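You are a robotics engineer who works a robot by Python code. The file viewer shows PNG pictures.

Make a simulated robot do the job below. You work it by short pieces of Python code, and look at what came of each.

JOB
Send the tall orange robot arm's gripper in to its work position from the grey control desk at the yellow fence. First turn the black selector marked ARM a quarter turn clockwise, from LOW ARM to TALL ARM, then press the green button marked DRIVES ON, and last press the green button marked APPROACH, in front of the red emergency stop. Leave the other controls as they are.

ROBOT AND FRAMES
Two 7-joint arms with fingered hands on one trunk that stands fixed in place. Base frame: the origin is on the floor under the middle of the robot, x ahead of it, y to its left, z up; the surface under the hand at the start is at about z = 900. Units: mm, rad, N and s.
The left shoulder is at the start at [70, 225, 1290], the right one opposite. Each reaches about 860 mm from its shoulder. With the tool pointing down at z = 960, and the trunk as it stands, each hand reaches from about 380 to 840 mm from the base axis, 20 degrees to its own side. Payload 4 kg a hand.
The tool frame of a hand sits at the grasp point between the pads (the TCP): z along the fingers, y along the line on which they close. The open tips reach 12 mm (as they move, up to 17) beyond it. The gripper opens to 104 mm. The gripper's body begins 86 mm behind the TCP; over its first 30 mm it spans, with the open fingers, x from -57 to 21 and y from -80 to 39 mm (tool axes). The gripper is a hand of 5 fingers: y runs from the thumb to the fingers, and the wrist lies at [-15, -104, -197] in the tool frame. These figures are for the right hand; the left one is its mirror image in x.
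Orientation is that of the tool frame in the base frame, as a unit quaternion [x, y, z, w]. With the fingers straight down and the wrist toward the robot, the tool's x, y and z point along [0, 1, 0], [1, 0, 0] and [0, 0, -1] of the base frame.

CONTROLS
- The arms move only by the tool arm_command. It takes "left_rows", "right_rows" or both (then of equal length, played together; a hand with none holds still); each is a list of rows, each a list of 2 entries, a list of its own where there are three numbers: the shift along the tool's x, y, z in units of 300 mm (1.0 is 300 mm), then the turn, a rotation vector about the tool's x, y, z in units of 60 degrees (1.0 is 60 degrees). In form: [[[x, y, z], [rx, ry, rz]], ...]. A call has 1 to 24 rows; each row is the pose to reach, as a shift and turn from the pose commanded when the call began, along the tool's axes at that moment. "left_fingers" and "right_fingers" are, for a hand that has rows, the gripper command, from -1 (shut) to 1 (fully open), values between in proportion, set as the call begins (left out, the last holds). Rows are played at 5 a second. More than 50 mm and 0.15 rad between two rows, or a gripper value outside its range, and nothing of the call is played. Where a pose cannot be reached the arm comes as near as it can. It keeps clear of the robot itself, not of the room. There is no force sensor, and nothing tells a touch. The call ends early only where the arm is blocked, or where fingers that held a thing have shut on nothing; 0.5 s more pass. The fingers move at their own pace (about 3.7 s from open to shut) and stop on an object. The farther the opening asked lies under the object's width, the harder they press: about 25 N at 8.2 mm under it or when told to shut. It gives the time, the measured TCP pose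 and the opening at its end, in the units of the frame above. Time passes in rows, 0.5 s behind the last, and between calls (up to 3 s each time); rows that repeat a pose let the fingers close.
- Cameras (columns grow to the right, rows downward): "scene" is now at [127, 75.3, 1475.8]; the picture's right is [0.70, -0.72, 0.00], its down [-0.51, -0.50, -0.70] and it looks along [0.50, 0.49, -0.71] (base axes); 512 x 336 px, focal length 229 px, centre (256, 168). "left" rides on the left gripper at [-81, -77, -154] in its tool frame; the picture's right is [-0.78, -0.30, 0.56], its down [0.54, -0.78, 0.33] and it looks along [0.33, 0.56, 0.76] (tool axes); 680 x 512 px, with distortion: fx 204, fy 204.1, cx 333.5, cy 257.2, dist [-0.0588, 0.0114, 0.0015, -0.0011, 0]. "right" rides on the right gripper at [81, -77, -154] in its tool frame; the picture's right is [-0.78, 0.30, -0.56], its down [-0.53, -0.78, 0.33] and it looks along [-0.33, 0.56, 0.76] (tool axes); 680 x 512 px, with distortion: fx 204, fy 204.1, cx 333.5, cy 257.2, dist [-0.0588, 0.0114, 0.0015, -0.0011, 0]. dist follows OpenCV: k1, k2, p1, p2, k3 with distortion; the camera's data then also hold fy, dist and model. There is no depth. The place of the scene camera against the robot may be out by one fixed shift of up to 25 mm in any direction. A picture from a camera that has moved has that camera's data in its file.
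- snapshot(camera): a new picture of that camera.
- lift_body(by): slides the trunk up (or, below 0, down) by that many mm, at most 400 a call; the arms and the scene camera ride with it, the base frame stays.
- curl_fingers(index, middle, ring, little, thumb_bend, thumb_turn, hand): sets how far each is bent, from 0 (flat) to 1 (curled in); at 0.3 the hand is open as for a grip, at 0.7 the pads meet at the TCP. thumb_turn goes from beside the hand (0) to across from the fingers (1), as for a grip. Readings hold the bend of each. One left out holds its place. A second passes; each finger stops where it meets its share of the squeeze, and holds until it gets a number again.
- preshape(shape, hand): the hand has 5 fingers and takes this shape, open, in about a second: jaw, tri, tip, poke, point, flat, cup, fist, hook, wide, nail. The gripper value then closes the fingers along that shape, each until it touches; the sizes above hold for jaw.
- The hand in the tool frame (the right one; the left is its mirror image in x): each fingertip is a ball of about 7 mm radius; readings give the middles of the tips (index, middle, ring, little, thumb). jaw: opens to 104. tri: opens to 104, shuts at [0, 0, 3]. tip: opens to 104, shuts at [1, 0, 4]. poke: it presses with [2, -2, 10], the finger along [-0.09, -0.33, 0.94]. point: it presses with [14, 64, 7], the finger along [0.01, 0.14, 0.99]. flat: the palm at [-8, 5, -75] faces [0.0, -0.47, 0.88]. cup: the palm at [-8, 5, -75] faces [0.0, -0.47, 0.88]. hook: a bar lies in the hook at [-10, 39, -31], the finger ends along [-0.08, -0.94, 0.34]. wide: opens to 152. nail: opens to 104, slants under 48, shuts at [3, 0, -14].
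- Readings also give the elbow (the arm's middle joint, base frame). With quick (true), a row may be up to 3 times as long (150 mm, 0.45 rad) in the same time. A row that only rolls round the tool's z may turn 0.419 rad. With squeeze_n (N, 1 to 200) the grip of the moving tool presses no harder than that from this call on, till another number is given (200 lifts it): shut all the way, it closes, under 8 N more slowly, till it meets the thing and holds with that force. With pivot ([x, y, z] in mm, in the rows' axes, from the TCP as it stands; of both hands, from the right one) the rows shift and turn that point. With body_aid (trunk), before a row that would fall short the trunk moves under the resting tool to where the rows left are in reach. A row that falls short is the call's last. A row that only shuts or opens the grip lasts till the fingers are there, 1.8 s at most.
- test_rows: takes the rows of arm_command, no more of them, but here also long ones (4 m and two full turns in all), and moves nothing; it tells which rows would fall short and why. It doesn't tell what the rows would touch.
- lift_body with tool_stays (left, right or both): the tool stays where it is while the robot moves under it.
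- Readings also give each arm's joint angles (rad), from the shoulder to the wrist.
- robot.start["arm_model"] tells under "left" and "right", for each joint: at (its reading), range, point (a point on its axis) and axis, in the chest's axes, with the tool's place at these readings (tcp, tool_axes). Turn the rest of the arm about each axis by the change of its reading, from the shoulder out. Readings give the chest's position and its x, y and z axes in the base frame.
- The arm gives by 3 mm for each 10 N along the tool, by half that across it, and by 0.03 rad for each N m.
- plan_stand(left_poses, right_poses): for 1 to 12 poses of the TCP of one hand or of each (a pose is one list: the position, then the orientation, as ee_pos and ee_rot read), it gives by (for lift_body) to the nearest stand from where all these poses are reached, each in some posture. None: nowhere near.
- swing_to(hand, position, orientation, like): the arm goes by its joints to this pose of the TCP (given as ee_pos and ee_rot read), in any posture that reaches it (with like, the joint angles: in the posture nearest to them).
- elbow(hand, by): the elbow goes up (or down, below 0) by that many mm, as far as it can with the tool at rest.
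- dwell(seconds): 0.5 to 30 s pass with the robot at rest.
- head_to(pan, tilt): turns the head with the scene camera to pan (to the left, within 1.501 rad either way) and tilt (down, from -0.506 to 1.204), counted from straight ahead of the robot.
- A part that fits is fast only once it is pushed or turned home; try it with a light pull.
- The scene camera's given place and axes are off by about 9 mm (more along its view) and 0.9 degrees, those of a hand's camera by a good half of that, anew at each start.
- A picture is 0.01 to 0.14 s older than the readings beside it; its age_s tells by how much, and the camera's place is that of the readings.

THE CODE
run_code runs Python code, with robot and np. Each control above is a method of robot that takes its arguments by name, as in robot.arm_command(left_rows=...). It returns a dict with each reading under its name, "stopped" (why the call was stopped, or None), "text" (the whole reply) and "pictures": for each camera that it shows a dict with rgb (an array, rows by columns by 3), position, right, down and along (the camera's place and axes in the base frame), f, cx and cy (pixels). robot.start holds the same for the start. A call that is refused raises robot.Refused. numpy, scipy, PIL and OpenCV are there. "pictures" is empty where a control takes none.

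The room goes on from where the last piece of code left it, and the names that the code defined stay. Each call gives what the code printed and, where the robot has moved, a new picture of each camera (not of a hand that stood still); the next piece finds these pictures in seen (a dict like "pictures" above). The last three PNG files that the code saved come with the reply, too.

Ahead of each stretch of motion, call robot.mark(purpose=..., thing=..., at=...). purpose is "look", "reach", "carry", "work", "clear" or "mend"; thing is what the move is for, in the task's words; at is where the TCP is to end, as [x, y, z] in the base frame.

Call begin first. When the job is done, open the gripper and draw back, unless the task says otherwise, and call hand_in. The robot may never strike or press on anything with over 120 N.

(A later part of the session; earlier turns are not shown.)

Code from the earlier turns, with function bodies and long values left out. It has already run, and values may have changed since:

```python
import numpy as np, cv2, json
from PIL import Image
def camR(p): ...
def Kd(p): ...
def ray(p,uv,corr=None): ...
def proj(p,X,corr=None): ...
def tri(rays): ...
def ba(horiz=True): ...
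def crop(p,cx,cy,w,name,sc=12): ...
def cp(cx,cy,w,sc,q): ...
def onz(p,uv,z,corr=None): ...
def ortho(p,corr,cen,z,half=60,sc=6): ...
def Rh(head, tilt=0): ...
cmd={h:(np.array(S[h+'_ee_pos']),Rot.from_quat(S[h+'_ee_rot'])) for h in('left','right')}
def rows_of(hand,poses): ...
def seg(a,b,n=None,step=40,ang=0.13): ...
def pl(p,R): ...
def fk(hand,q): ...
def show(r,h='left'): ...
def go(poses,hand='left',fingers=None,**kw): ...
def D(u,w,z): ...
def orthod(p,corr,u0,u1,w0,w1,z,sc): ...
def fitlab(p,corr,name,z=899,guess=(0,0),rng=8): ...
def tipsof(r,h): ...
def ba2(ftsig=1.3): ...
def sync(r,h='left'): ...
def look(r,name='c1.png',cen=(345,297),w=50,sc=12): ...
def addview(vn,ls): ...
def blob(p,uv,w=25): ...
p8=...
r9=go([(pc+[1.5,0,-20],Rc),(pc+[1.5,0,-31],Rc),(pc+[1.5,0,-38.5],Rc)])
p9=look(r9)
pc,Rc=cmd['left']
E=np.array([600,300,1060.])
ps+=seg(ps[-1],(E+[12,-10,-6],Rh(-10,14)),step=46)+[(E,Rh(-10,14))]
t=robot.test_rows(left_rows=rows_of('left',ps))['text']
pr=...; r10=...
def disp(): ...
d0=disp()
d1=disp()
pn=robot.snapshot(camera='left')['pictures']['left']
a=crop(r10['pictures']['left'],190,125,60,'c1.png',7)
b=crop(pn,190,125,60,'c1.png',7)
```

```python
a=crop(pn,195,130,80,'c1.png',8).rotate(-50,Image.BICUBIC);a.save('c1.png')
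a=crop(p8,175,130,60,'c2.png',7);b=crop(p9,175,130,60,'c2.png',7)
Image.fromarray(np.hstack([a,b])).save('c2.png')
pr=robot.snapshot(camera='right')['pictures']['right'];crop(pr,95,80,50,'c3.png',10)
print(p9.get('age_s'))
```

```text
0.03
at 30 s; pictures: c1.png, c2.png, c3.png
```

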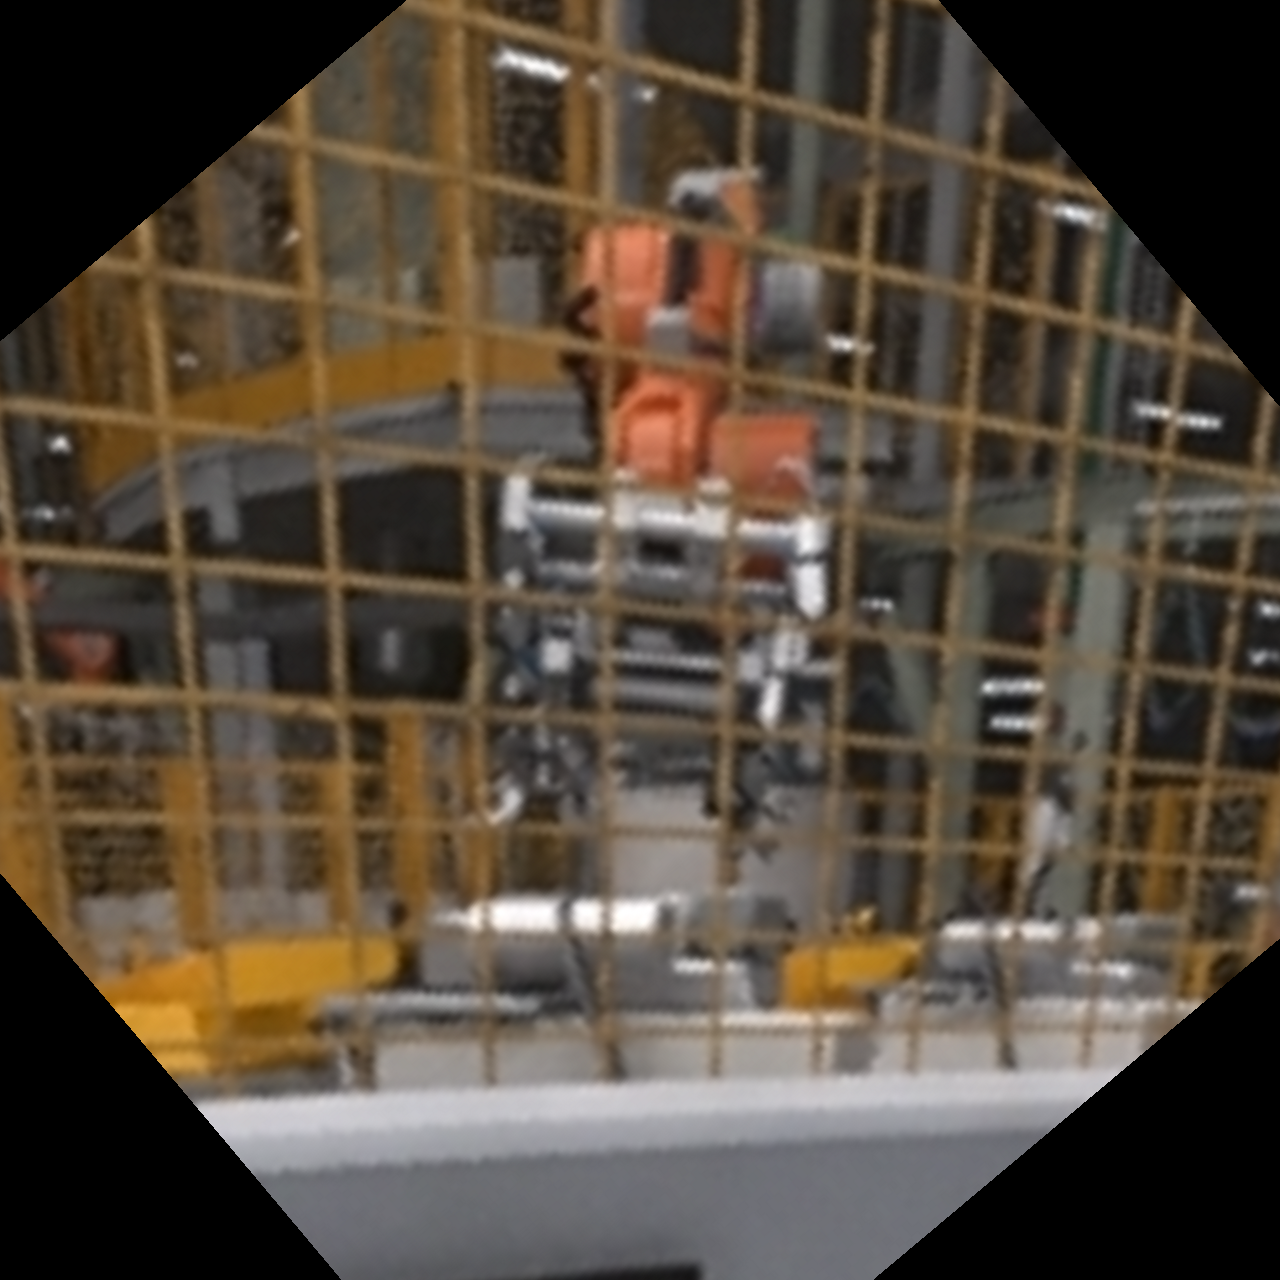

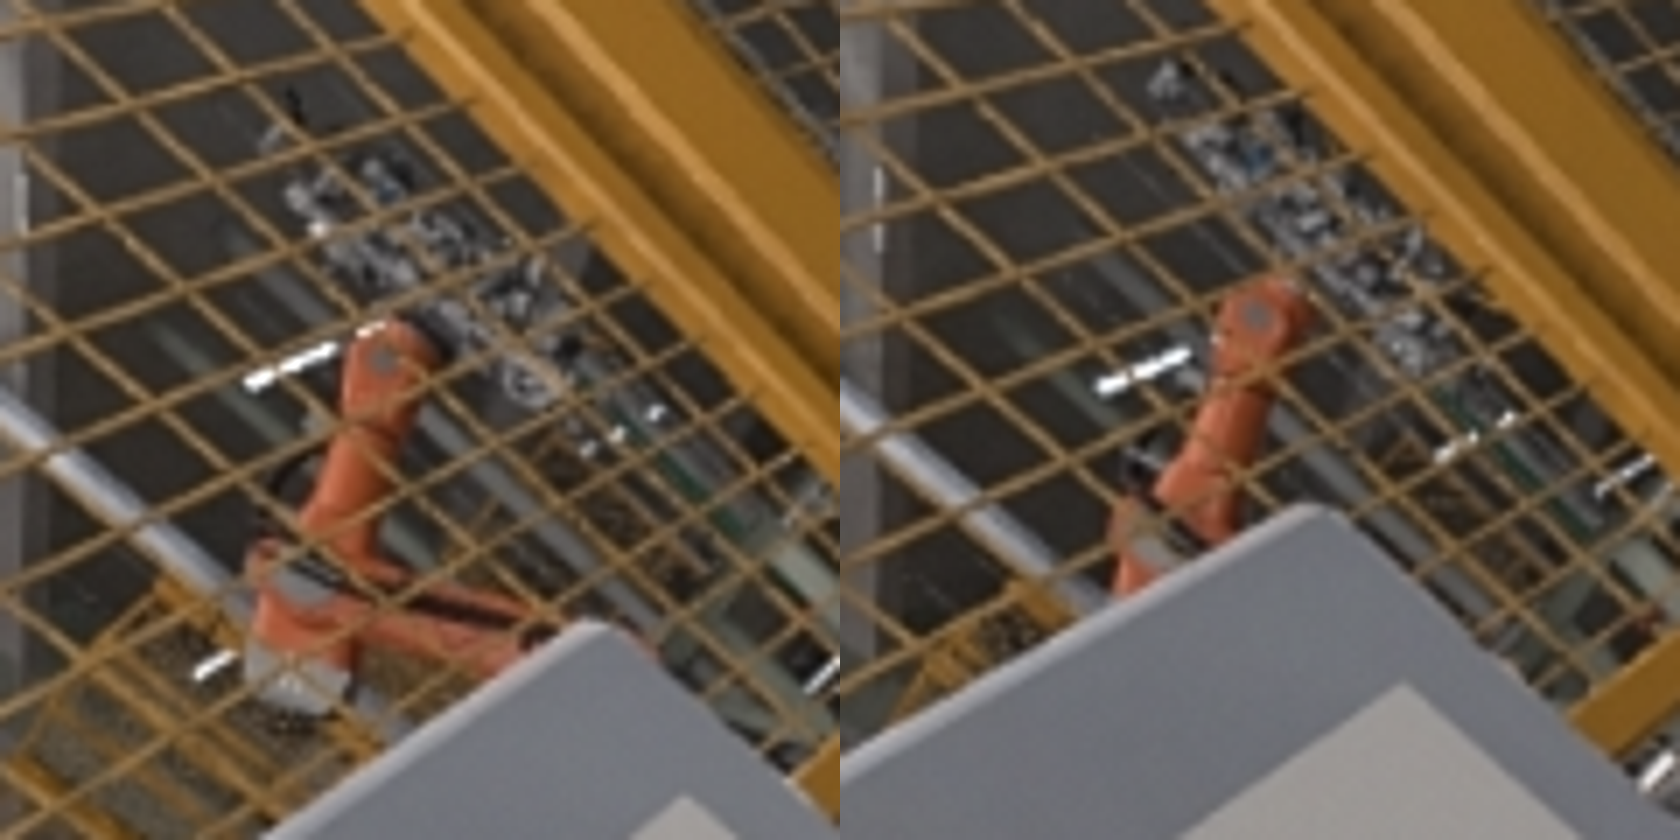

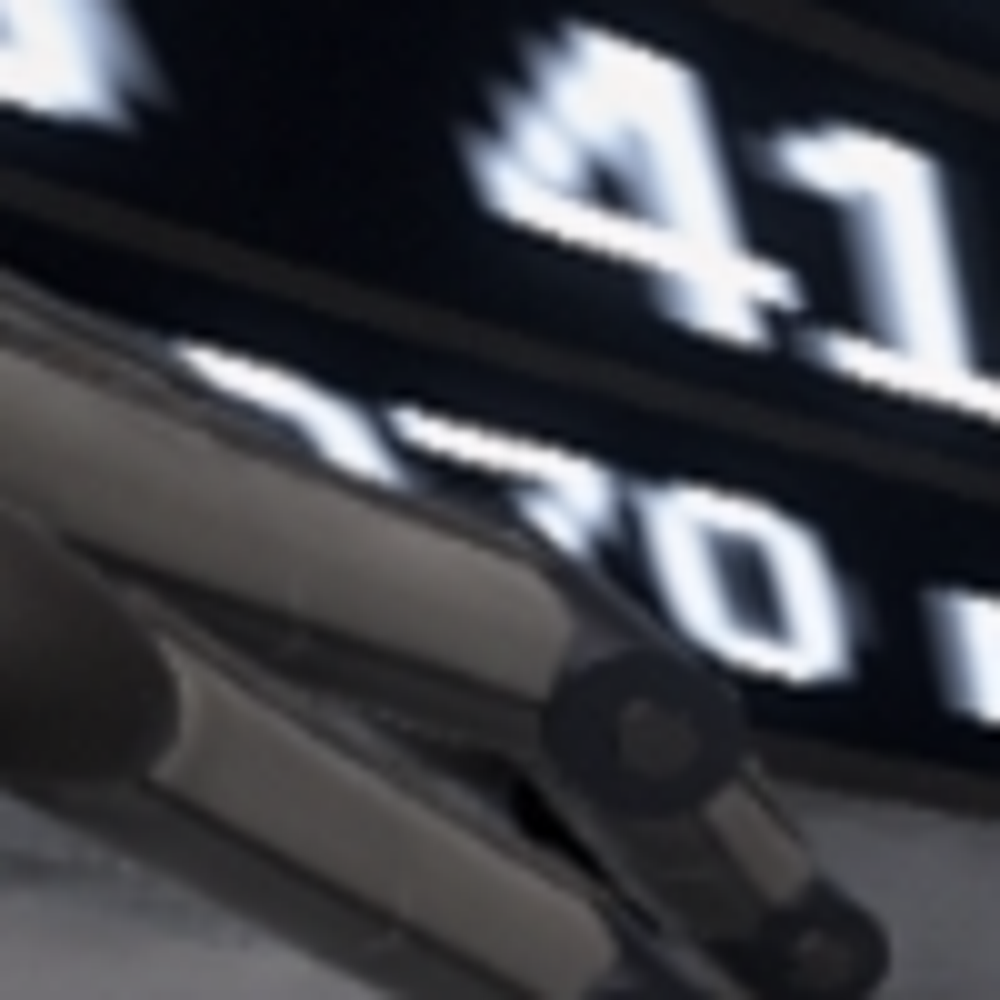

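Request:
hand_in()

```text
Handed in.
```

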